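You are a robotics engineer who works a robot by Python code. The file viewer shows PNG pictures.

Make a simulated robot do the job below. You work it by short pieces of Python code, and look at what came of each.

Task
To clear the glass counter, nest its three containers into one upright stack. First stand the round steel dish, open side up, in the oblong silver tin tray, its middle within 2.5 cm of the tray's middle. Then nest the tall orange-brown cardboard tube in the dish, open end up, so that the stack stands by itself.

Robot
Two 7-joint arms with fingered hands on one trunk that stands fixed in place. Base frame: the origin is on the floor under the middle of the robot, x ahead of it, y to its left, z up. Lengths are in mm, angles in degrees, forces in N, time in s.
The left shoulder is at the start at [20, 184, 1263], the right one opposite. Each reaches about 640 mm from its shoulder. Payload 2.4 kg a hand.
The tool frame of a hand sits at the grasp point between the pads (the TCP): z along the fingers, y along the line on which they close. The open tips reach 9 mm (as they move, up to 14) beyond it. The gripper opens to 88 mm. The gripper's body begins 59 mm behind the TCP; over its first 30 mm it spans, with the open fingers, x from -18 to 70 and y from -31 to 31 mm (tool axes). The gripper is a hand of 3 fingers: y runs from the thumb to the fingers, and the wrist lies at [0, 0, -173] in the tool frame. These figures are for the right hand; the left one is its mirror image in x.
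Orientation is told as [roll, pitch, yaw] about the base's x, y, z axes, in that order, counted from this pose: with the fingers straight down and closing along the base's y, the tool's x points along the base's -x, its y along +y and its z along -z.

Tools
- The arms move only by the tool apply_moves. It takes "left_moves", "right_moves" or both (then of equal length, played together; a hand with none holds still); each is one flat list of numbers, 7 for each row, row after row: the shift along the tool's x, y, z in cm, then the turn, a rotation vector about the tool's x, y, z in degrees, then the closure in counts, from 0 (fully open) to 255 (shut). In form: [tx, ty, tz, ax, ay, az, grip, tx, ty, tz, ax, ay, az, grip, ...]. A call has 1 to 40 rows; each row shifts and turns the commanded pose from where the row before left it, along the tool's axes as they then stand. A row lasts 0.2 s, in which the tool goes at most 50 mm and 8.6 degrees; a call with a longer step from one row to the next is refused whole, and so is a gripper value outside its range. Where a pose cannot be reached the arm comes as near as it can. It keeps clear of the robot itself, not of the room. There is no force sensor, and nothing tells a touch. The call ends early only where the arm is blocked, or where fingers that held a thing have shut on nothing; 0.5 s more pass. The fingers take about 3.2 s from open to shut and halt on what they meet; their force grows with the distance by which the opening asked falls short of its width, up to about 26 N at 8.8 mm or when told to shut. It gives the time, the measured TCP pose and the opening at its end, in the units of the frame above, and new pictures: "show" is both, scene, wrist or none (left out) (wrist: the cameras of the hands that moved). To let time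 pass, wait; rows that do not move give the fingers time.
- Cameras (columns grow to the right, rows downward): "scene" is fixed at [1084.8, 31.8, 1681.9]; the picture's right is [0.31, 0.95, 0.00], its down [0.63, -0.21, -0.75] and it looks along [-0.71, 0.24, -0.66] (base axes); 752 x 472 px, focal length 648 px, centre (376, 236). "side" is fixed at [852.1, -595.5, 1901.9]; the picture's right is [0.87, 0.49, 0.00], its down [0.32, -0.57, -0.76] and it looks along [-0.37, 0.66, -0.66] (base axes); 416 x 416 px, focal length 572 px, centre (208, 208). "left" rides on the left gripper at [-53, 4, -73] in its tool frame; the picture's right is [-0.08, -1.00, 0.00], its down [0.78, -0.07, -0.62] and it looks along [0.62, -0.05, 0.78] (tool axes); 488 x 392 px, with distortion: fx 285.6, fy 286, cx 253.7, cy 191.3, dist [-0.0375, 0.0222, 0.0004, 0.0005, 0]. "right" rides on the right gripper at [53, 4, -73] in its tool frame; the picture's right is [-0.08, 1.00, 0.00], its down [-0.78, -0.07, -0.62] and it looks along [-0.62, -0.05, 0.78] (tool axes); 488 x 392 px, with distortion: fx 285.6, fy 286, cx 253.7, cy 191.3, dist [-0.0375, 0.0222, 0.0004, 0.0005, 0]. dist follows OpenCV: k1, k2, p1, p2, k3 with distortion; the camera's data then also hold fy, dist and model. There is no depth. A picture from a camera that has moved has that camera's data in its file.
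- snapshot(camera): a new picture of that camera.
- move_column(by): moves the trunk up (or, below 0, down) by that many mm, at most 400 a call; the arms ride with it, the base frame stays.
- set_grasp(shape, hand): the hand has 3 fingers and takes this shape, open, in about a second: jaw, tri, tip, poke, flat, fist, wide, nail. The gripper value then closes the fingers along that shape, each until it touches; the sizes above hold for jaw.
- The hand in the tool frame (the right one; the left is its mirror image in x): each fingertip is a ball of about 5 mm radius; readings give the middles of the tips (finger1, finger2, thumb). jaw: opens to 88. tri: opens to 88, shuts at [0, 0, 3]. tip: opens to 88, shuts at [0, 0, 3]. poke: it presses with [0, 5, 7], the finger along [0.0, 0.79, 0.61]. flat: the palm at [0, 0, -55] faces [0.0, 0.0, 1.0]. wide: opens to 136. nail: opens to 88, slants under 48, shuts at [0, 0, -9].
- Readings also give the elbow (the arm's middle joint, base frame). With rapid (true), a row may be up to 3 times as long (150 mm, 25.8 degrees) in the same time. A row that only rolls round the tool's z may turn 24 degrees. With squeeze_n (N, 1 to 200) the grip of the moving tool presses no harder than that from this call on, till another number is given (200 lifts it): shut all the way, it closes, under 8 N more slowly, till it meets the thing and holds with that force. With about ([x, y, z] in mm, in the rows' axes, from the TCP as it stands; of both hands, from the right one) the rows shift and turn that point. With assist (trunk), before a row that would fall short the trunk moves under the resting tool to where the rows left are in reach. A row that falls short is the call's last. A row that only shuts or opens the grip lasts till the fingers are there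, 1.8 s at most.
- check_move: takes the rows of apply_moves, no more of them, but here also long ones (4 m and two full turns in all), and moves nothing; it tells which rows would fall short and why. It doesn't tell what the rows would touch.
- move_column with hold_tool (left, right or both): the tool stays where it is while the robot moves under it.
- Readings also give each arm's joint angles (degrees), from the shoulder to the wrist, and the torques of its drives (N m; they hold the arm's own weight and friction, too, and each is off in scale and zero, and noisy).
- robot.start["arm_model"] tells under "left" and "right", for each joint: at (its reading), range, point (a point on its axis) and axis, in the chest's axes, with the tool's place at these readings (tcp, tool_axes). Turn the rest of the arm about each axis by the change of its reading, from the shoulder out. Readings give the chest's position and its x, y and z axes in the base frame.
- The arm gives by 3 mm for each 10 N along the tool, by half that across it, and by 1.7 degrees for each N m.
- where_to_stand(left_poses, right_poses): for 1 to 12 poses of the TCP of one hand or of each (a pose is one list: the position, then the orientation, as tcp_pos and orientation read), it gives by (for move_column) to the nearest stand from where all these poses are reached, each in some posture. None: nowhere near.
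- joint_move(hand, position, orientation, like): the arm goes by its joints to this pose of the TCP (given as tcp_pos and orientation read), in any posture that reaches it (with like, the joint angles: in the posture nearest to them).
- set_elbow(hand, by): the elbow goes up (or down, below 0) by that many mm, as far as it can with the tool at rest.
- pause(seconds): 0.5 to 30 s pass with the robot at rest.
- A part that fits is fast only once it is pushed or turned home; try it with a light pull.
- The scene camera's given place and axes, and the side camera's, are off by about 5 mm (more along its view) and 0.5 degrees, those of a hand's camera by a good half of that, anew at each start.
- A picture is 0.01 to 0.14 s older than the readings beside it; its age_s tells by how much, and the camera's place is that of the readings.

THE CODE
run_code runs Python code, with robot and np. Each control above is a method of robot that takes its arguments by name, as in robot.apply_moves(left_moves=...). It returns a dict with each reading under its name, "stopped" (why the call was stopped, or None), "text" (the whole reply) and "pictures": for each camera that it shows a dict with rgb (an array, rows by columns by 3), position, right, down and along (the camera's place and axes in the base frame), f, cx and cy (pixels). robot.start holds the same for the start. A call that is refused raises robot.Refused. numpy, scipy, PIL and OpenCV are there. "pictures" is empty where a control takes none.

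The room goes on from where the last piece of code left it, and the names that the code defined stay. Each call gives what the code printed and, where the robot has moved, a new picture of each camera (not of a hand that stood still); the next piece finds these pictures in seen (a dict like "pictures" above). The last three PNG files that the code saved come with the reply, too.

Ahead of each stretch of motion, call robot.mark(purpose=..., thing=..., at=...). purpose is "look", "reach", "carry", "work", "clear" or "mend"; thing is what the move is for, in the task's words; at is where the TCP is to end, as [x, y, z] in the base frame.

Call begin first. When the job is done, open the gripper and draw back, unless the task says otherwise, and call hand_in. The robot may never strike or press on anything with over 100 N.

Request:
begin()

```text
The code runs in /workdir/runs/start0.
time_s: 0.0
left_tcp_pos: [257.4, 383.1, 1252.7]
left_orientation: [-0.1, 0.0, 0.0]
left_grip_width: 88.0
left_shape: jaw
left_fingertips: [[-8.5, 48.6, 2.8], [8.6, 48.6, 2.5], [-0.8, -50.1, 2.4]]
left_joint angles: [162.4, 5.7, -44.6, 94.9, 8.9, -68.8, 42.5]
left_joint torques: [4.67, -2.87, -0.38, -2.64, 0.01, 0.03, 0.0]
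left_elbow: [108.4, 228.5, 1481.4]
right_tcp_pos: [325.8, -3.5, 1202.0]
right_orientation: [0.0, 0.0, -0.1]
right_grip_width: 88.0
right_shape: jaw
right_fingertips: [[8.1, 48.7, 3.9], [-7.6, 48.7, 4.4], [-0.2, -50.0, 3.0]]
right_joint angles: [141.7, -1.0, 45.9, 86.2, -28.2, -67.1, -38.9]
right_joint torques: [5.6, 1.39, 1.52, -1.7, 0.1, -0.03, 0.01]
right_elbow: [181.1, -163.8, 1440.9]
trunk travel left (down, up): [-477.0, 353.0]
chest position: [0.7, 1.0, 1263.0]
chest axes: [[1.0, -0.0002, -0.0002], [0.0002, 1.0, -0.0001], [0.0002, 0.0001, 1.0]]
at 0 s; pictures: scene, right, left, side
```

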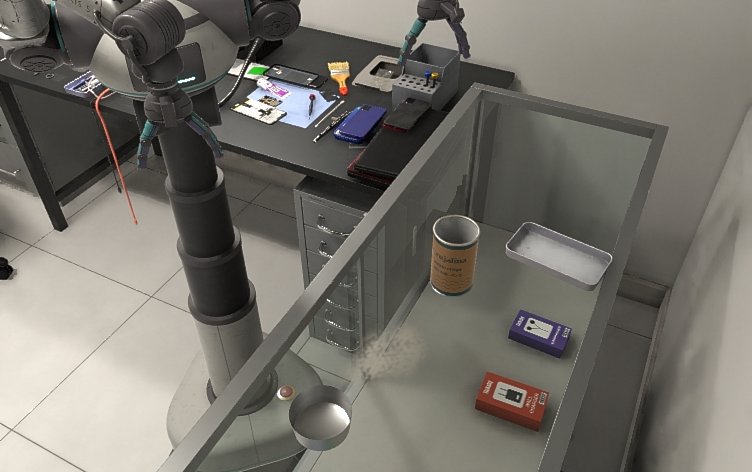

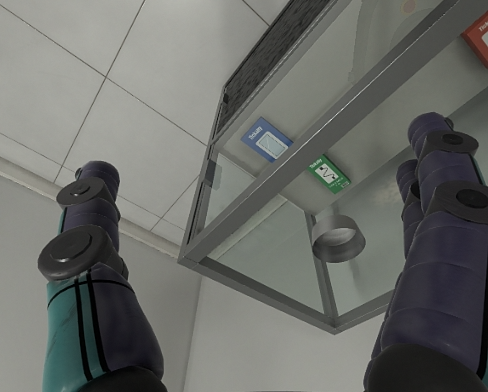

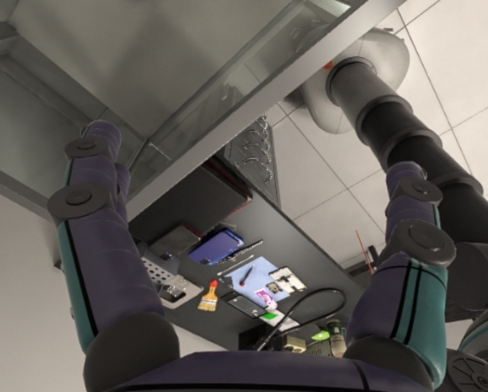

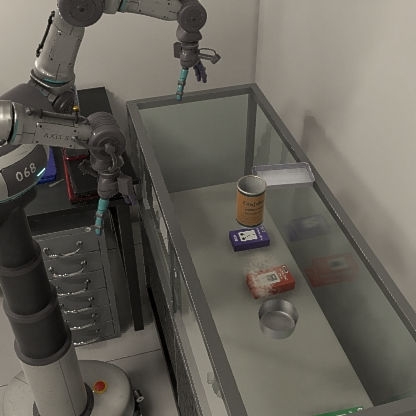

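```python
from PIL import Image
import cv2, os
P=robot.start['pictures']
print(os.getcwd())
for k,v in P.items():
    print(k,{a:b for a,b in v.items() if a!='rgb'})
print({k:v for k,v in robot.start.items() if k not in('pictures','text')})
def crop(p,box,s,name):
    im=Image.fromarray(p['rgb']).crop(box)
    im=im.resize((im.width*s,im.height*s),Image.BICUBIC); im.save(name)
crop(P['scene'],(410,190,630,310),5,'a.png')
crop(P['side'],(220,150,330,240),9,'b.png')
crop(P['scene'],(270,370,370,470),8,'c.png')
```

```text
/workdir/runs/start0
scene {'position': array([1084.8,   31.8, 1681.9]), 'right': array([0.3145, 0.9493, 0.    ]), 'down': array([ 0.6268, -0.2076, -0.751 ]), 'along': array([-0.7129,  0.2361, -0.6603]), 'f': 648.4, 'cx': 376.0, 'cy': 236.0, 'age_s': 0.037}
right {'position': array([ 273.3,    1.6, 1275.9]), 'right': array([0.0842, 0.9964, 0.0015]), 'down': array([ 0.7802, -0.0669,  0.6219]), 'along': array([ 0.6197, -0.0512, -0.7832]), 'f': 285.6, 'cx': 253.7, 'cy': 191.3, 'fy': 286.0, 'dist': array([-0.0375,  0.0222,  0.0004,  0.0005,  0.    ]), 'model': 'radial', 'age_s': 0.045}
left {'position': array([ 310.2,  387.1, 1327.5]), 'right': array([ 8.440e-02, -9.964e-01,  9.000e-04]), 'down': array([-0.78  , -0.0655,  0.6223]), 'along': array([-0.6201, -0.0533, -0.7828]), 'f': 285.6, 'cx': 253.7, 'cy': 191.3, 'fy': 286.0, 'dist': array([-0.0375,  0.0222,  0.0004,  0.0005,  0.    ]), 'model': 'radial', 'age_s': 0.049}
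side {'position': array([ 852.1, -595.5, 1901.9]), 'right': array([0.8734, 0.487 , 0.    ]), 'down': array([ 0.319 , -0.5722, -0.7555]), 'along': array([-0.368 ,  0.6599, -0.6551]), 'f': 571.5, 'cx': 208.0, 'cy': 208.0, 'age_s': 0.049}
{'stopped': None, 'time_s': 0.0, 'left_tcp_pos': [257.4, 383.1, 1252.7], 'left_orientation': [-0.1, 0.0, 0.0], 'left_grip_width': 88.0, 'left_shape': 'jaw', 'left_fingertips': [[-8.5, 48.6, 2.8], [8.6, 48.6, 2.5], [-0.8, -50.1, 2.4]], 'left_joint angles': [162.4, 5.7, -44.6, 94.9, 8.9, -68.8, 42.5], 'left_joint torques': [4.67, -2.87, -0.38, -2.64, 0.01, 0.03, 0.0], 'left_elbow': [108.4, 228.5, 1481.4], 'right_tcp_pos': [325.8, -3.5, 1202.0], 'right_orientation': [0.0, 0.0, -0.1], 'right_grip_width': 88.0, 'right_shape': 'jaw', 'right_fingertips': [[8.1, 48.7, 3.9], [-7.6, 48.7, 4.4], [-0.2, -50.0, 3.0]], 'right_joint angles': [141.7, -1.0, 45.9, 86.2, -28.2, -67.1, -38.9], 'right_joint torques': [5.6, 1.39, 1.52, -1.7, 0.1, -0.03, 0.01], 'right_elbow': [181.1, -163.8, 1440.9], 'trunk travel left (down, up)': [-477.0, 353.0], 'chest position': [0.7, 1.0, 1263.0], 'chest axes': [[1.0, -0.0002, -0.0002], [0.0002, 1.0, -0.0001], [0.0002, 0.0001, 1.0]], 'arm_model': {'left': {'at': [162.42, 5.72, -44.58, 94.91, 8.91, -68.78, 42.48], 'range': [[-66.0, 170.0], [-23.0, 147.0], [-147.0, 147.0], [2.0, 144.0], [-164.0, 164.0], [-115.0, 115.0], [-172.0, 172.0]], 'point': [[19.7, 123.1, 0.2], [19.7, 184.2, 0.3], [41.3, 191.3, 68.3], [108.8, 226.3, 219.8], [162.6, 279.0, 218.4], [257.1, 382.2, 164.1], [257.2, 382.3, 109.1]], 'axis': [[0.0, -1.0, -0.0001], [-0.9534, 0.0, 0.3018], [-0.3002, -0.0995, -0.9487], [-0.6907, 0.7087, 0.1442], [-0.6298, -0.6874, 0.3617], [0.7374, -0.6755, 0.0001], [-0.0003, -0.0001, 1.0]], 'slides': [False, False, False, False,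 False, False, False], 'tcp': [257.2, 382.3, -9.0], 'tool_axes': [[-1.0, 0.0002, -0.0003], [0.0002, 1.0, 0.0001], [0.0003, 0.0001, -1.0]]}, 'right': {'at': [141.73, -1.04, 45.88, 86.2, -28.22, -67.07, -38.88], 'range': [[-66.0, 170.0], [-23.0, 147.0], [-147.0, 147.0], [2.0, 144.0], [-164.0, 164.0], [-115.0, 115.0], [-172.0, 172.0]], 'point': [[19.7, -123.3, 0.2], [19.7, -184.4, 0.2], [64.1, -183.2, 56.6], [181.9, -161.3, 176.4], [238.1, -111.4, 170.3], [324.9, -3.7, 112.0], [325.0, -3.7, 57.0]], 'axis': [[0.0, -1.0, -0.0001], [0.7852, 0.0001, -0.6193], [0.6192, 0.018, 0.7851], [-0.5714, 0.6961, 0.4347], [0.5785, 0.7174, -0.3882], [0.7787, -0.6274, 0.0011], [0.0018, 0.0004, -1.0]], 'slides': [False, False, False, False, False, False, False], 'tcp': [325.2, -3.6, -61.1], 'tool_axes': [[-1.0, -0.0004, -0.0018], [-0.0004, 1.0, 0.0004], [0.0018, 0.0004, -1.0]]}}}
at 0 s; pictures: a.png, b.png, c.png
```

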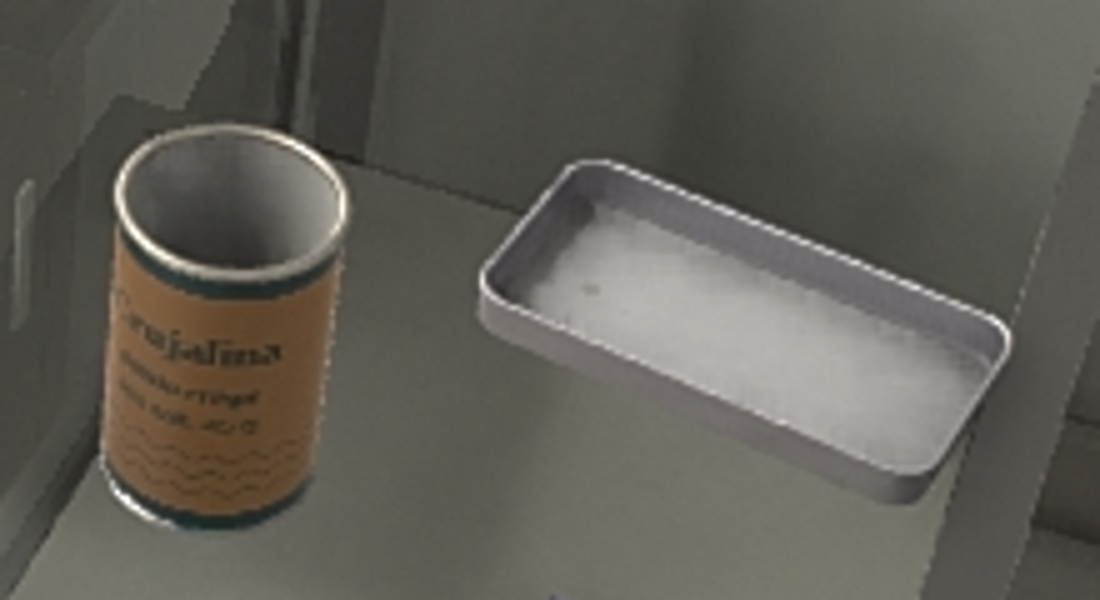

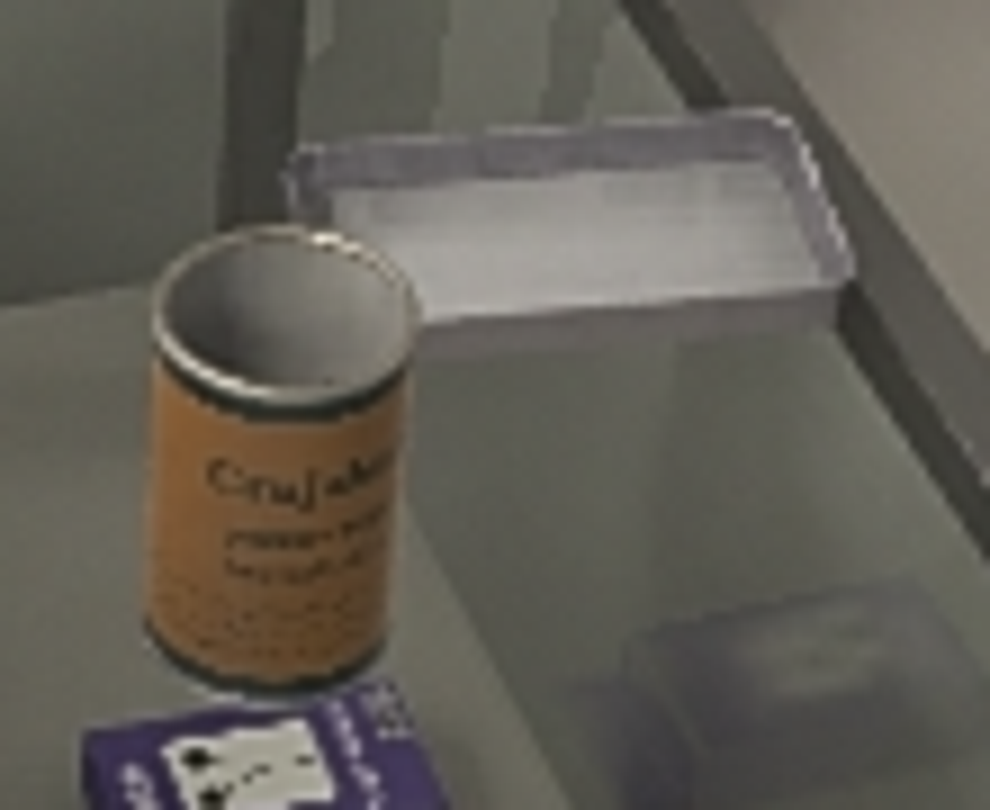

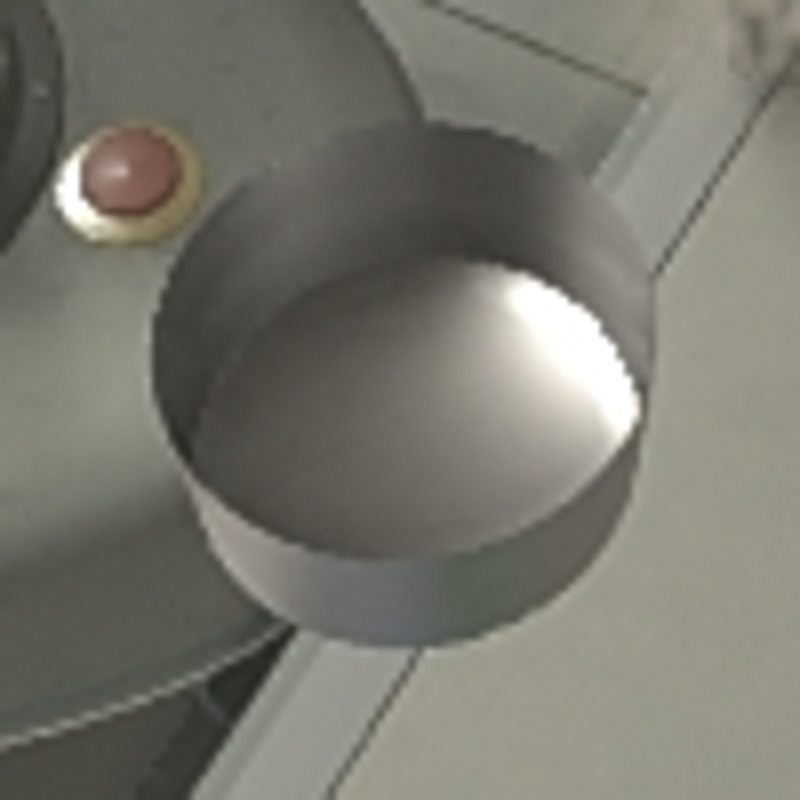

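```python
from scipy.spatial.transform import Rotation as Rot
from scipy.optimize import least_squares
def K_of(p): return np.array([[p['f'],0,p['cx']],[0,p.get('fy',p['f']),p['cy']],[0,0,1.]])
def ray(p,uv):
    uv=np.array(uv,float).reshape(-1,1,2)
    d=np.array(p.get('dist',np.zeros(5)),float)
    n=cv2.undistortPoints(uv,K_of(p),d).reshape(-1,2)
    r=n[:,:1]*p['right']+n[:,1:]*p['down']+p['along']
    return r/np.linalg.norm(r,axis=1,keepdims=True)
def proj(p,X):
    X=np.array(X,float).reshape(-1,3)-p['position']
    c=np.stack([X@p['right'],X@p['down'],X@p['along']],1)
    d=np.array(p.get('dist',np.zeros(5)),float)
    return cv2.projectPoints(c,np.zeros(3),np.zeros(3),K_of(p),d)[0].reshape(-1,2)
def tri(obs):
    A=np.zeros((3,3));b=np.zeros(3)
    for p,uv in obs:
        r=ray(p,uv)[0];M=np.eye(3)-np.outer(r,r);A+=M;b+=M@p['position']
    X=np.linalg.solve(A,b)
    return X.round(1),[ (proj(p,X)[0]-uv).round(1) for p,uv in obs]
def onz(p,uv,z):
    r=ray(p,uv);return p['position']+r*((z-p['position'][2])/r[:,2:])
S,D,Rc,Lc=P['scene'],P['side'],P['right'],P['left']
print('tube top',tri([(S,(410+232/5-.5,190+203/5-.5)),(D,(220+287/9-.5,150+315/9-.5))]))
print('dish top',tri([(S,(270+404/8-.5,370+342/8-.5)),(D,(278,316)),(Rc,(339,245))]))
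print('tray',tri([(S,(410+747/5-.5,190+316/5-.5)),(D,(220+570/9-.5,150+222/9-.5))]))
print('corner',tri([(S,(474,84)),(D,(127,102))]))
print('corner',tri([(S,(668,127)),(D,(254,83))]))
crop(P['side'],(245,285,315,350),12,'a.png')
crop(P['right'],(295,200,385,280),10,'b.png')
crop(P['scene'],(0,0,752,472),2,'c.png')
```

```text
tube top (array([ 429.4,  374.7, 1056.9]), [array([ 0.7, -2.6]), array([0.4, 1.6])])
dish top (array([622.5, 108.3, 982.3]), [array([-2.3, -0.2]), array([0.6, 0.6]), array([ 2. , -0.3])])
tray (array([436.7, 563.3, 963.3]), [array([ 0.7, -2.6]), array([0.3, 1.6])])
corner (array([-166.4,  692.9,  942.6]), [array([ 0.8, -2.6]), array([0.2, 2. ])])
corner (array([ 136.3, 1011.6,  940. ]), [array([ 1.2, -2.7]), array([0.1, 1.8])])
at 0 s; pictures: a.png, b.png, c.png
```

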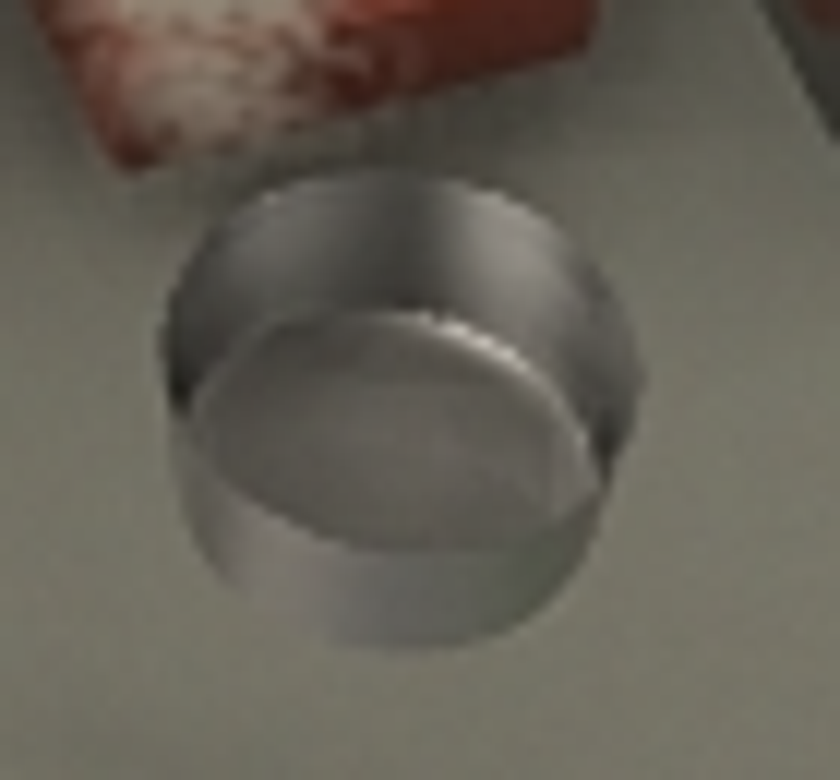

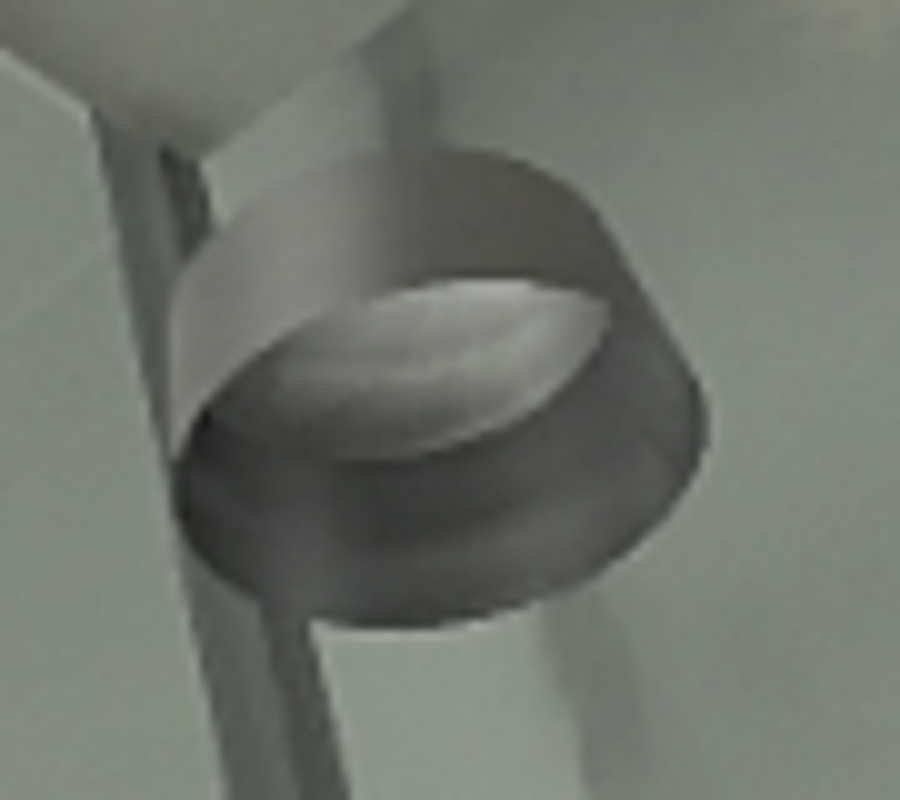

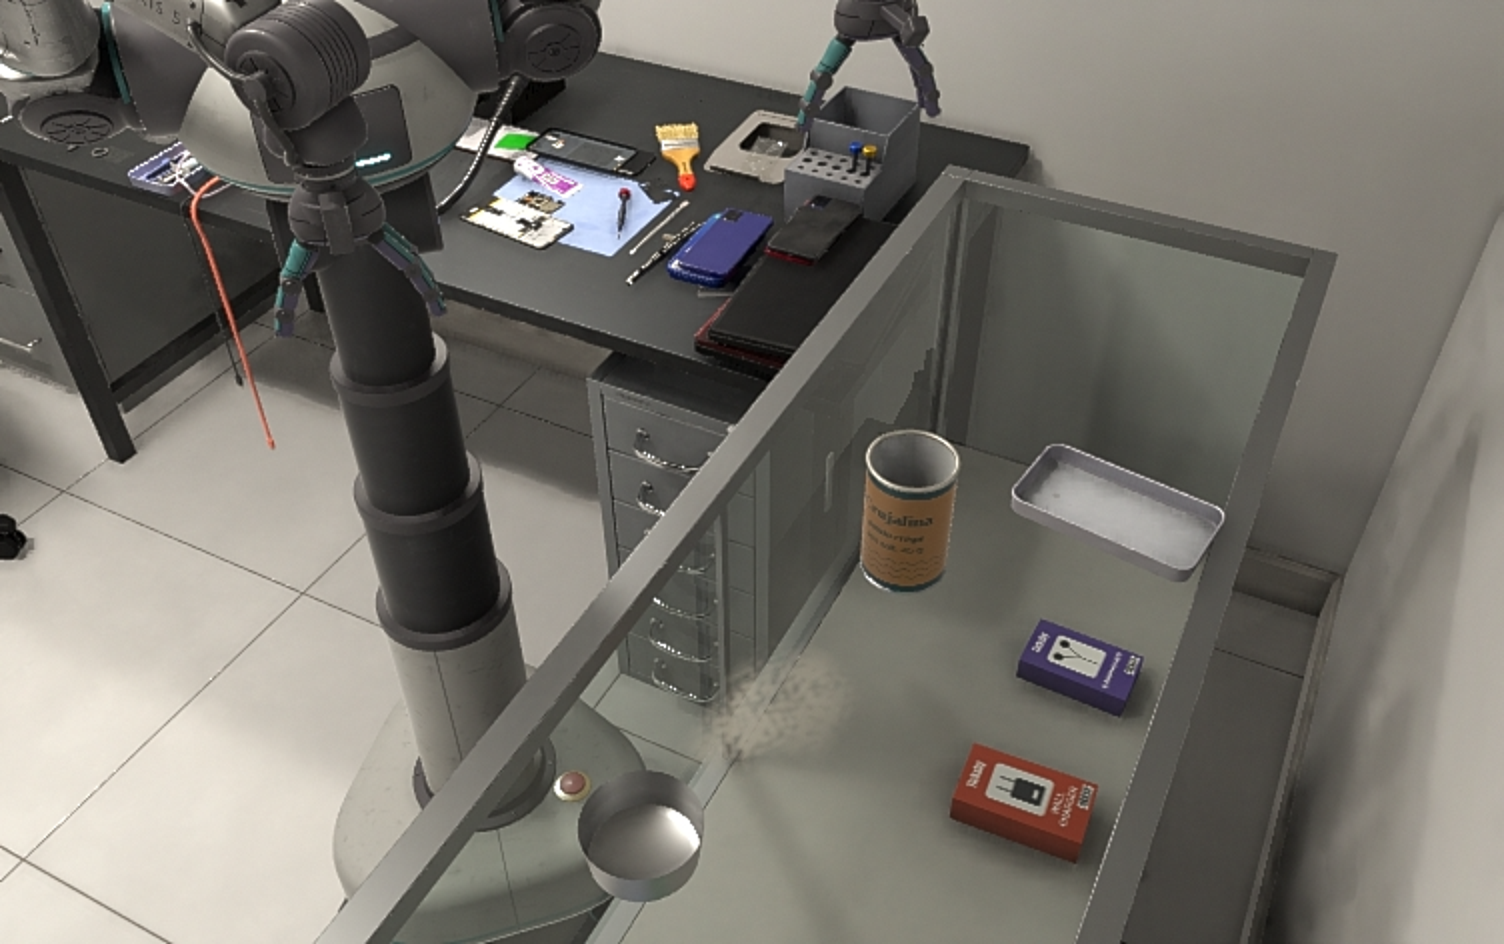

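```python
from PIL import ImageDraw
def gcrop(p,box,s,pts=None,lines=None,step=10,gamma=1.0):
    a=p['rgb']
    if gamma!=1: a=(255*(a/255.)**gamma).astype(np.uint8)
    im=Image.fromarray(a).crop(box)
    im=im.resize((im.width*s,im.height*s),Image.BICUBIC)
    d=ImageDraw.Draw(im)
    f=lambda u,v:((u+.5-box[0])*s,(v+.5-box[1])*s)
    if step:
        for u in range(-(-box[0]//step)*step,box[2],step):
            x,_=f(u,0);d.line([x,0,x,8],fill='yellow');d.text((x+2,8),str(u),fill='yellow')
        for v in range(-(-box[1]//step)*step,box[3],step):
            _,y=f(0,v);d.line([0,y,8,y],fill='yellow');d.text((10,y-4),str(v),fill='yellow')
    if pts is not None:
        for u,v in pts:
            x,y=f(u,v);d.ellipse([x-1.5,y-1.5,x+1.5,y+1.5],fill='red')
    if lines is not None:
        for L in lines:
            d.line([f(*q) for q in L],fill='lime')
    return im
def tile(ims,name):
    W=sum(i.width for i in ims);H=max(i.height for i in ims)
    o=Image.new('RGB',(W,H));x=0
    for i in ims:o.paste(i,(x,0));x+=i.width
    o.save(name)
R0=np.diag([-1.,1,-1])
def Rof(o): return Rot.from_euler('xyz',o,degrees=True).as_matrix()@R0
def oOf(R): return Rot.from_matrix(R@R0.T).as_euler('xyz',degrees=True)
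st=robot.start
tips={h:np.array(st[h+'_tcp_pos'])+np.array(st[h+'_fingertips'])@Rof(st[h+'_orientation']).T for h in('left','right')}
allt=np.vstack([tips['left'],tips['right']])
print(allt,proj(S,allt),proj(D,allt))
tile([gcrop(S,(390,0,480,80),8,proj(S,allt),gamma=.7),gcrop(S,(130,100,230,180),8,proj(S,allt),gamma=.7)],'a.png')
tile([gcrop(D,(160,35,230,110),10,proj(D,allt),gamma=.7),gcrop(D,(85,165,155,240),10,proj(D,allt),gamma=.7)],'b.png')
gcrop(Lc,(0,0,488,392),3,proj(Lc,tips['left']),step=20,gamma=.7).save('c.png')
```

```text
[[ 265.9         431.69503906 1249.81518131]
 [ 248.8         431.69556266 1250.11518085]
 [ 258.2         332.99588752 1250.38744461]
 [ 317.78500983   45.21406299 1198.1       ]
 [ 333.48498592   45.18666133 1197.6       ]
 [ 325.91273328  -53.50027291 1199.        ]] [[458.15161134  53.08531499]
 [453.56737701  48.05997001]
 [393.80573628  60.01429942]
 [205.59503183 146.3453332 ]
 [207.14716977 152.93017782]
 [129.18477117 162.41051982]] [[202.91865408  85.92895491]
 [196.50923334  84.04255777]
 [177.77556865 104.19052528]
 [126.2055501  205.17439617]
 [133.07210217 208.0316592 ]
 [ 97.50504305 237.96811984]]
at 0 s; pictures: a.png, b.png, c.png
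```

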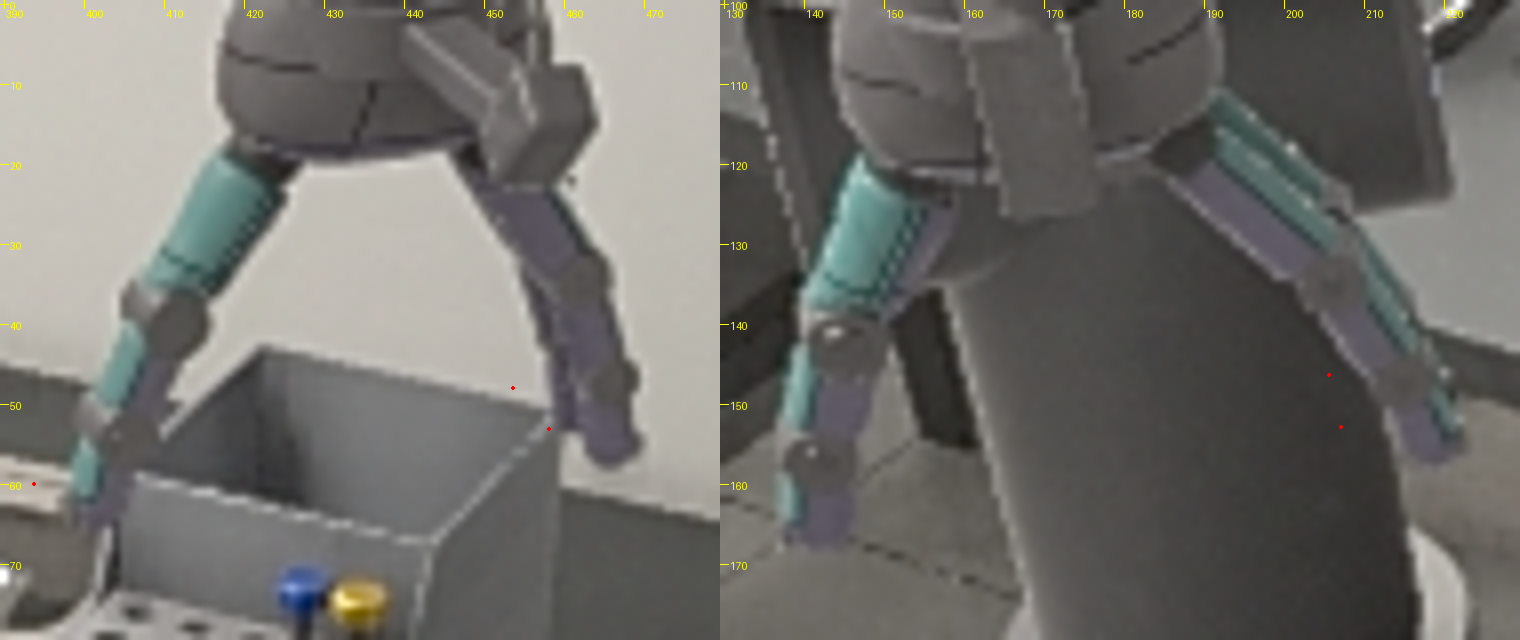

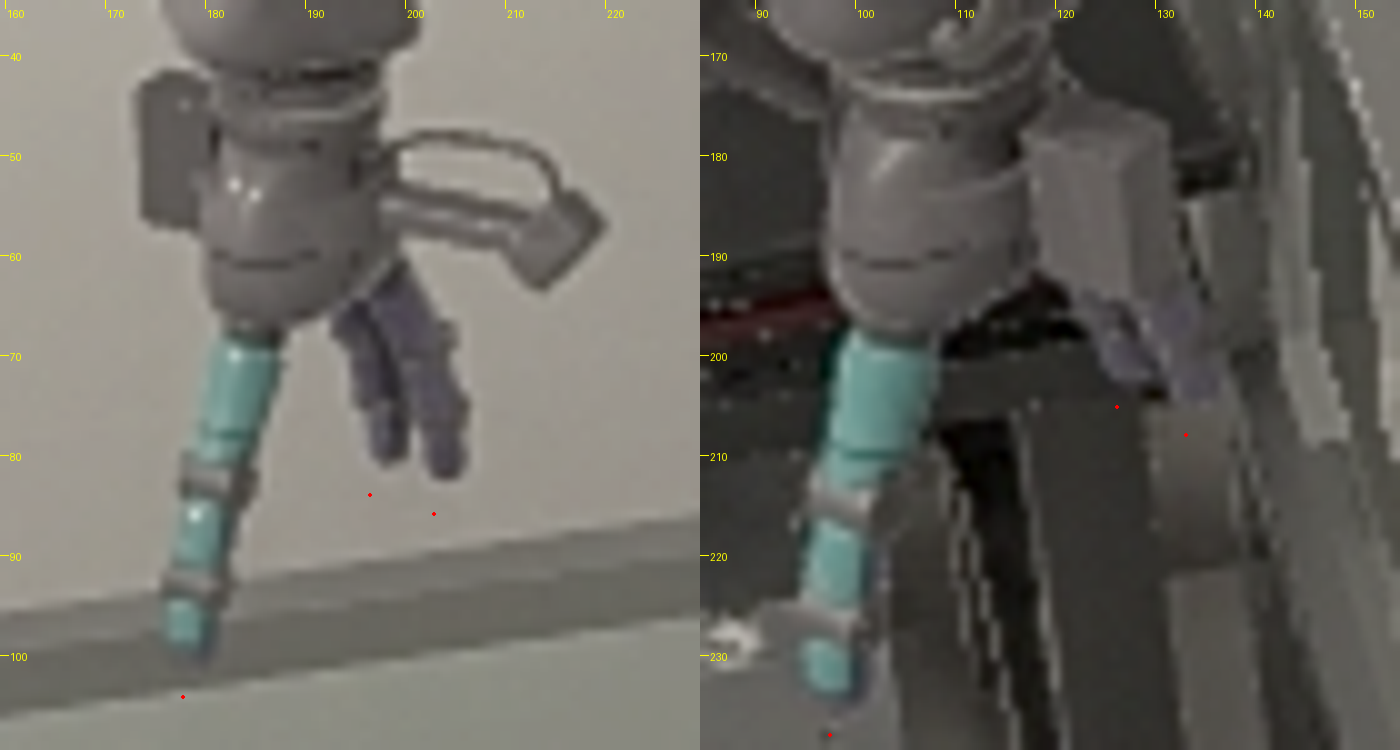

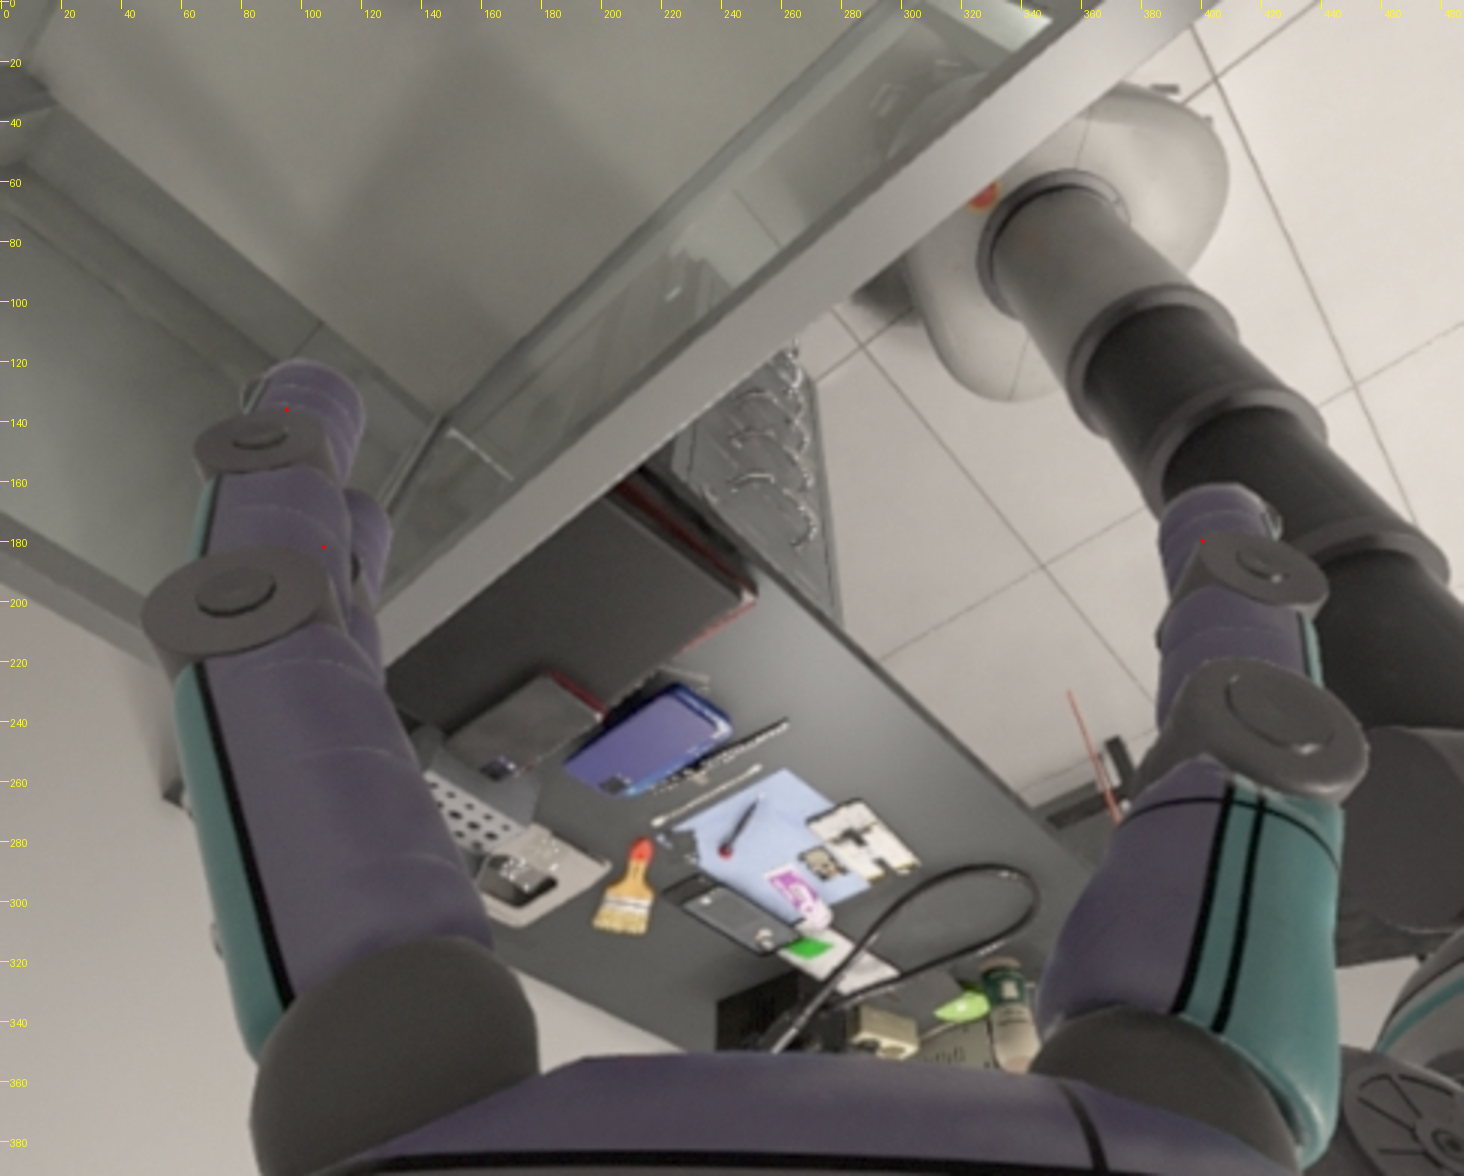

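```python
def adj(p,d):
    # d: 3 shift (camera axes), 3 rot deg (camera axes)
    M=np.stack([p['right'],p['down'],p['along']],1)
    u,s,vt=np.linalg.svd(M);M=u@vt
    M2=M@Rot.from_rotvec(d[3:6],degrees=True).as_matrix()
    q=dict(p);q['position']=p['position']+M@d[:3];q['right'],q['down'],q['along']=M2.T
    return q
known=[('scene',S,allt[0],(465.3,54.2)),('scene',S,allt[1],(461,49.8)),('scene',S,allt[2],(401.5,62)),('scene',S,allt[4],(218.3,153.6)),('scene',S,allt[5],(141.5,164)),
('side',D,allt[0],(204.3,80.2)),('side',D,allt[1],(198.3,78.8)),('side',D,allt[2],(178.3,98.5)),('side',D,allt[3],(127.5,200.8)),('side',D,allt[4],(134,202.3)),('side',D,allt[5],(97.8,232))]
def U(box0,s,pts): return np.array(pts,float)/s+np.array(box0)-.5
# circle edge points
circ={
'dish_top':[('scene',S,U((270,370),8,[(152,350),(170,270),(230,190),(320,138),(430,121),(530,146),(600,197),(645,270),(654,340),(630,430),(570,495),(480,545),(380,561),(280,542),(200,480),(165,420)])),
 ('side',D,U((245,285),12,[(161,350),(190,270),(260,200),(380,168),(490,185),(580,245),(630,320),(641,380),(615,465),(540,530),(430,553),(320,535),(220,475),(172,410)])),
 ('right',Rc,U((295,200),10,[(174,485),(200,415),(270,350),(380,298),(500,277),(610,298),(685,360),(709,420),(680,495),(600,568),(500,615),(390,629),(280,612),(200,555)]))],
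'dish_bot':[('scene',S,U((270,370),8,[(215,550),(260,602),(330,638),(410,647),(500,628),(580,575),(625,510)])),
 ('side',D,U((245,285),12,[(205,555),(330,642),(410,652),(500,632),(570,580)])),
 ('right',Rc,U((295,200),10,[(190,260),(250,197),(330,160),(430,146),(520,160),(585,200)]))],
'tube_top':[('scene',S,U((410,190),5,[(114,200),(130,160),(175,130),(225,123),(285,135),(330,165),(350,205),(335,250),(290,277),(240,283),(180,272),(135,243)])),
 ('side',D,U((220,150),9,[(153,310),(175,265),(225,235),(285,225),(350,238),(400,272),(421,320),(400,370),(350,398),(290,405),(220,390),(170,355)]))],
'tube_bot':[('scene',S,U((410,190),5,[(103,470),(125,503),(165,524),(210,530),(260,522),(300,495)])),
 ('side',D,U((220,150),9,[(148,640),(185,678),(235,698),(290,701),(345,688),(380,658)]))]}
feat={'c1':[('scene',S,(474,84)),('side',D,(127,102))],'c2':[('scene',S,(668,127)),('side',D,(254,83))],
'scr':[('scene',S,(311.5,96.5)),('left',Lc,(241.3,283.3))],'grn':[('scene',S,(256.5,70.5)),('left',Lc,(269.5,314.5))],
'estop':[('scene',S,(286,391)),('left',Lc,(327,64)),('side',D,(100,386))]}
tray_obs=[('scene',S,U((410,190),5,[(482,278),(520,226),(560,175),(595,161),(635,170),(750,218),(870,268),(985,316),(1009,342),(975,405),(940,460),(905,477),(860,465),(740,410),(620,355),(505,303)])),
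 ('side',D,U((220,150),9,[(289,175),(320,148),(450,135),(600,122),(750,110),(790,122),(820,190),(850,260),(830,284),(700,296),(560,310),(440,322)]))]
def rr_dist(q,L,W,r):
    a=np.abs(q)-np.array([L/2-r,W/2-r])
    return np.linalg.norm(np.maximum(a,0),axis=1)+np.minimum(a.max(1),0)-r
cams=['scene','side','left','right']
def solve(verbose=True):
    names=list(feat)
    x0=np.concatenate([np.zeros(24),[945, 622,108,35,40,38, 429,375,115,34, 437,563,20,35,170,95,12]]+[tri([(p,uv) for c,p,uv in feat[n]])[0] for n in names])
    def res(x):
        dd={c:x[6*i:6*i+6] for i,c in enumerate(cams)};r=[]
        for c in cams:
            k=1 if c in('scene','side') else .6
            r+=list(dd[c]/(k*np.array([4,4,7,.4,.4,.4])))
        z0,dx,dy,dh,dr,drb,tx,ty,th,tr,yx,yy,yh,ya,yL,yW,yr=x[24:41]
        cache={}
        def A(c,p):
            if id(p) not in cache: cache[id(p)]=adj(p,dd[c])
            return cache[id(p)]
        for c,p,X,uv in known: r+=list((proj(A(c,p),X)[0]-uv)/(.7 if c in('scene','side') else 3))
        for n,(cx,cy,z,rad) in dict(dish_top=(dx,dy,z0+dh,dr),dish_bot=(dx,dy,z0,drb),tube_top=(tx,ty,z0+th,tr),tube_bot=(tx,ty,z0+1,tr)).items():
            for c,p,uv in circ[n]:
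                q=A(c,p);X=onz(q,uv,z);v=X[:,:2]-[cx,cy];nv=np.linalg.norm(v,axis=1)
                sc=q['f']/np.linalg.norm(X-q['position'],axis=1)
                r+=list((nv-rad)*sc*.85/.6)
        for c,p,uv in tray_obs:
            q=A(c,p);X=onz(q,uv,z0+yh);a=np.radians(ya)
            v=(X[:,:2]-[yx,yy])@np.array([[np.cos(a),-np.sin(a)],[np.sin(a),np.cos(a)]])
            r+=list(rr_dist(v,yL,yW,yr)*q['f']/np.linalg.norm(X-q['position'],axis=1)*.85/.6)
        for i,n in enumerate(names):
            X=x[41+3*i:44+3*i]
            for c,p,uv in feat[n]: r+=list((proj(A(c,p),X)[0]-uv)/1.)
            if n in('c1','c2'): r.append((X[2]-z0)/3)
        return np.array(r)
    s=least_squares(res,x0,loss='soft_l1');x=s.x
    sd=np.sqrt(np.diag(np.linalg.inv(s.jac.T@s.jac)))
    if verbose:
        print(x[:24].reshape(4,6).round(2),'rms',np.sqrt(np.mean(s.fun**2)))
        for n,v,e in zip('z0,dx,dy,dh,dr,drb,tx,ty,th,tr,yx,yy,yh,ya,yL,yW,yr'.split(','),x[24:41],sd[24:41]):print(n,round(v,1),'+-',round(e,1))
        print(dict(zip(names,x[41:].reshape(-1,3).round(0))))
    return x
X=solve()
def cam(c,p): return adj(p,X[6*cams.index(c):6*cams.index(c)+6])
def circle(c,r,n=60):
    t=np.linspace(0,2*np.pi,n);return np.array(c)+r*np.stack([np.cos(t),np.sin(t),0*t],1)
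def rrect(cx,cy,z,a,L,W,r):
    pts=[]
    for k,(sx,sy) in enumerate([(1,1),(-1,1),(-1,-1),(1,-1)]):
        for t in np.linspace(0,np.pi/2,8)+k*np.pi/2: pts.append([sx*(L/2-r)+r*np.cos(t),sy*(W/2-r)+r*np.sin(t),0])
    pts.append(pts[0])
    return Rot.from_euler('z',a,degrees=True).apply(pts)+[cx,cy,z]
def models():
    z0,dx,dy,dh,dr,drb,tx,ty,th,tr,yx,yy,yh,ya,yL,yW,yr=X[24:41]
    return [circle((dx,dy,z0+dh),dr),circle((dx,dy,z0),drb),circle((tx,ty,z0+th),tr),circle((tx,ty,z0),tr),rrect(yx,yy,z0+yh,ya,yL,yW,yr),rrect(yx,yy,z0,ya,yL,yW,yr)]
gcrop(S,(410,190,630,310),6,lines=[proj(cam('scene',S),m) for m in models()]).save('a.png')
gcrop(D,(220,150,330,345),6,lines=[proj(cam('side',D),m) for m in models()]).save('b.png')
```

```text
[[-2.290e+00 -4.000e+00 -1.165e+01 -2.600e-01 -5.500e-01 -9.000e-02]
 [ 5.900e-01  1.150e+00  7.200e-01 -4.700e-01 -1.400e-01 -6.000e-02]
 [ 8.000e-02  5.000e-02 -7.700e-01 -2.000e-02  2.000e-02  0.000e+00]
 [-1.620e+00  6.500e-01  5.920e+00 -1.000e-02 -1.000e-01  6.000e-02]] rms 0.5110833430470073
z0 950.9 +- 1.7
dx 623.0 +- 1.3
dy 99.8 +- 1.1
dh 32.2 +- 1.2
dr 39.9 +- 0.2
drb 36.2 +- 0.7
tx 431.2 +- 1.4
ty 361.6 +- 1.3
th 106.2 +- 0.8
tr 35.6 +- 0.3
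yx 437.1 +- 2.5
yy 548.6 +- 2.5
yh 13.2 +- 2.5
ya 35.9 +- 0.6
yL 157.4 +- 1.4
yW 87.4 +- 1.0
yr 14.8 +- 2.2
{'c1': array([-149.,  663.,  950.]), 'c2': array([152., 976., 949.]), 'scr': array([-552.,  356.,  755.]), 'grn': array([-757.,  233.,  755.]), 'estop': array([ 62., 104., 262.])}
at 0 s; pictures: a.png, b.png
```

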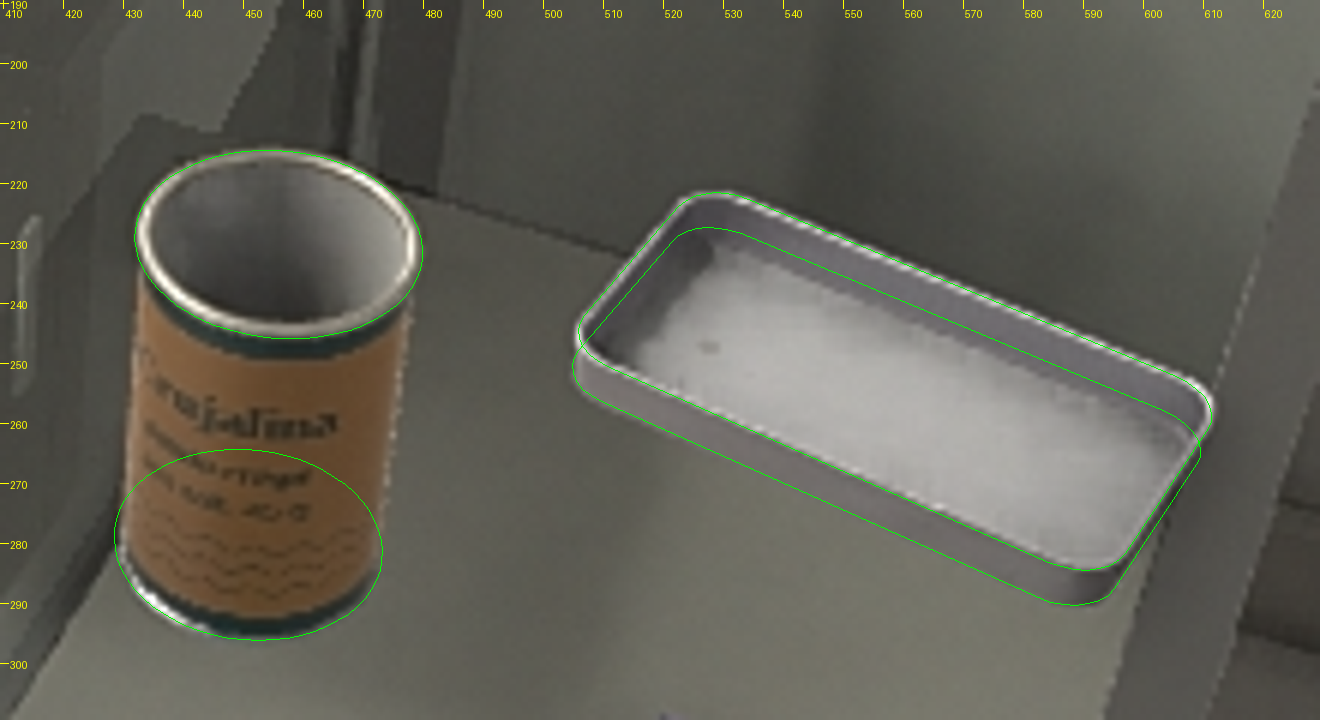

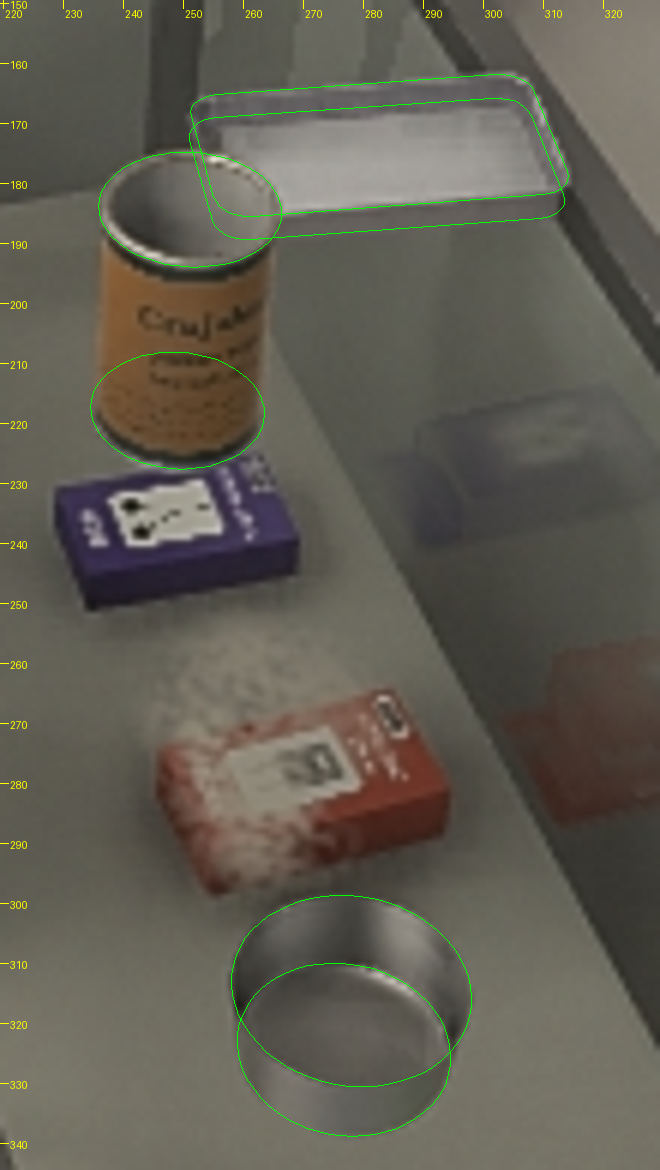

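```python
AM=st['arm_model']['left']
def fk(q,chest=(0.7,1,1263)):
    R=np.eye(3);t=np.zeros(3);pts=[]
    for i in range(7):
        a=np.array(AM['axis'][i]);a/=np.linalg.norm(a);p=np.array(AM['point'][i])
        pts.append(R@p+t)
        Ri=Rot.from_rotvec(a*np.radians(q[i]-AM['at'][i])).as_matrix()
        t=t+R@(p-Ri@p);R=R@Ri
    return R@np.array(AM['tcp'])+t+chest,R@np.array(AM['tool_axes']).T,np.array(pts)+chest
for j4 in (2,10,20,30,40,50,60):
    q=list(AM['at']);q[3]=j4;p=fk(q)[2];print(j4,np.linalg.norm(p[5]-p[1]).round(1))
def Rty(t,yaw,roll=0): return Rof([0,-t,yaw])@Rot.from_euler('z',roll,degrees=True).as_matrix()
print(Rty(62,-8).round(2))
for t in (55,58,62,66,70):
    poses=[[615,101,977,0,-t,-8],[600,105,1100,0,-t,-5],[433,543,978,0,-t,56],[433,543,1100,0,-t,56]]
    r=robot.where_to_stand(left_poses=poses);print(t,r['text'])
```

```text
2 460.7
10 462.7
20 462.0
30 457.8
40 450.1
50 439.0
60 424.6
[[-0.46  0.14  0.87]
 [ 0.07  0.99 -0.12]
 [-0.88  0.   -0.47]]
55 by: None
58 by: None
62 by: None
66 by: None
70 by: -200.0
at 0 s; pictures: scene, side
```

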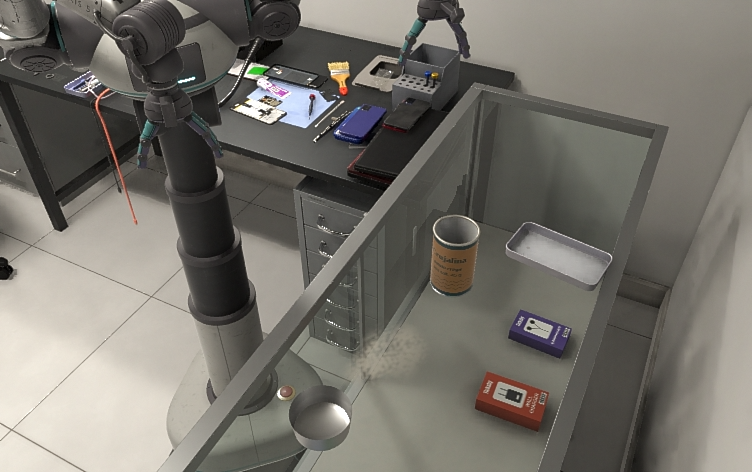

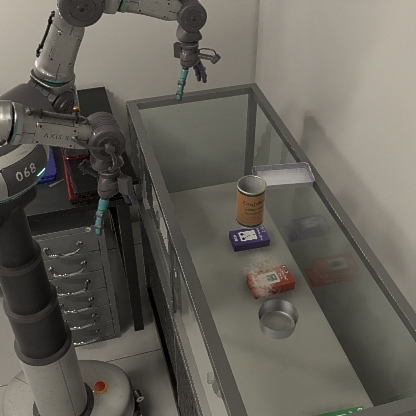

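```python
for t in (60,63,66,68,70,73,76):
    out=[]
    for x in (610,615,620,625):
        r=robot.where_to_stand(left_poses=[[x,101,977,0,-t,-8]]);out.append(r['by'])
    w=np.array([620,101,977])-173*Rty(t,-8)[:,2]
    print(t,out,w.round(),np.linalg.norm(w[:2]-[20.4,185.2]).round(1), robot.where_to_stand(left_poses=[[433,543,978,0,-t,56],[433,543,1100,0,-t,56]])['by'])
tile([gcrop(S,(280,380,360,460),9,lines=[proj(cam('scene',S),m) for m in models()[:2]]),gcrop(Rc,(300,200,380,280),9,lines=[proj(cam('right',Rc),m) for m in models()[:2]])],'a.png')
gcrop(D,(0,0,240,300),4,step=20,gamma=.8).save('b.png')
```

```text
60 [None, None, None, None] [ 472.  122. 1064.] 455.7 -100.0
63 [None, None, None, None] [ 467.  122. 1056.] 451.3 -100.0
66 [-200.0, None, None, None] [ 463.  123. 1047.] 447.4 -100.0
68 [-200.0, None, None, None] [ 461.  123. 1042.] 445.1 -100.0
70 [-200.0, -200.0, None, None] [ 459.  124. 1036.] 442.9 -200.0
73 [-200.0, -200.0, None, None] [ 456.  124. 1028.] 440.0 -200.0
76 [-200.0, -200.0, None, None] [ 454.  124. 1019.] 437.6 -200.0
at 0 s; pictures: scene, side, a.png, b.png
```

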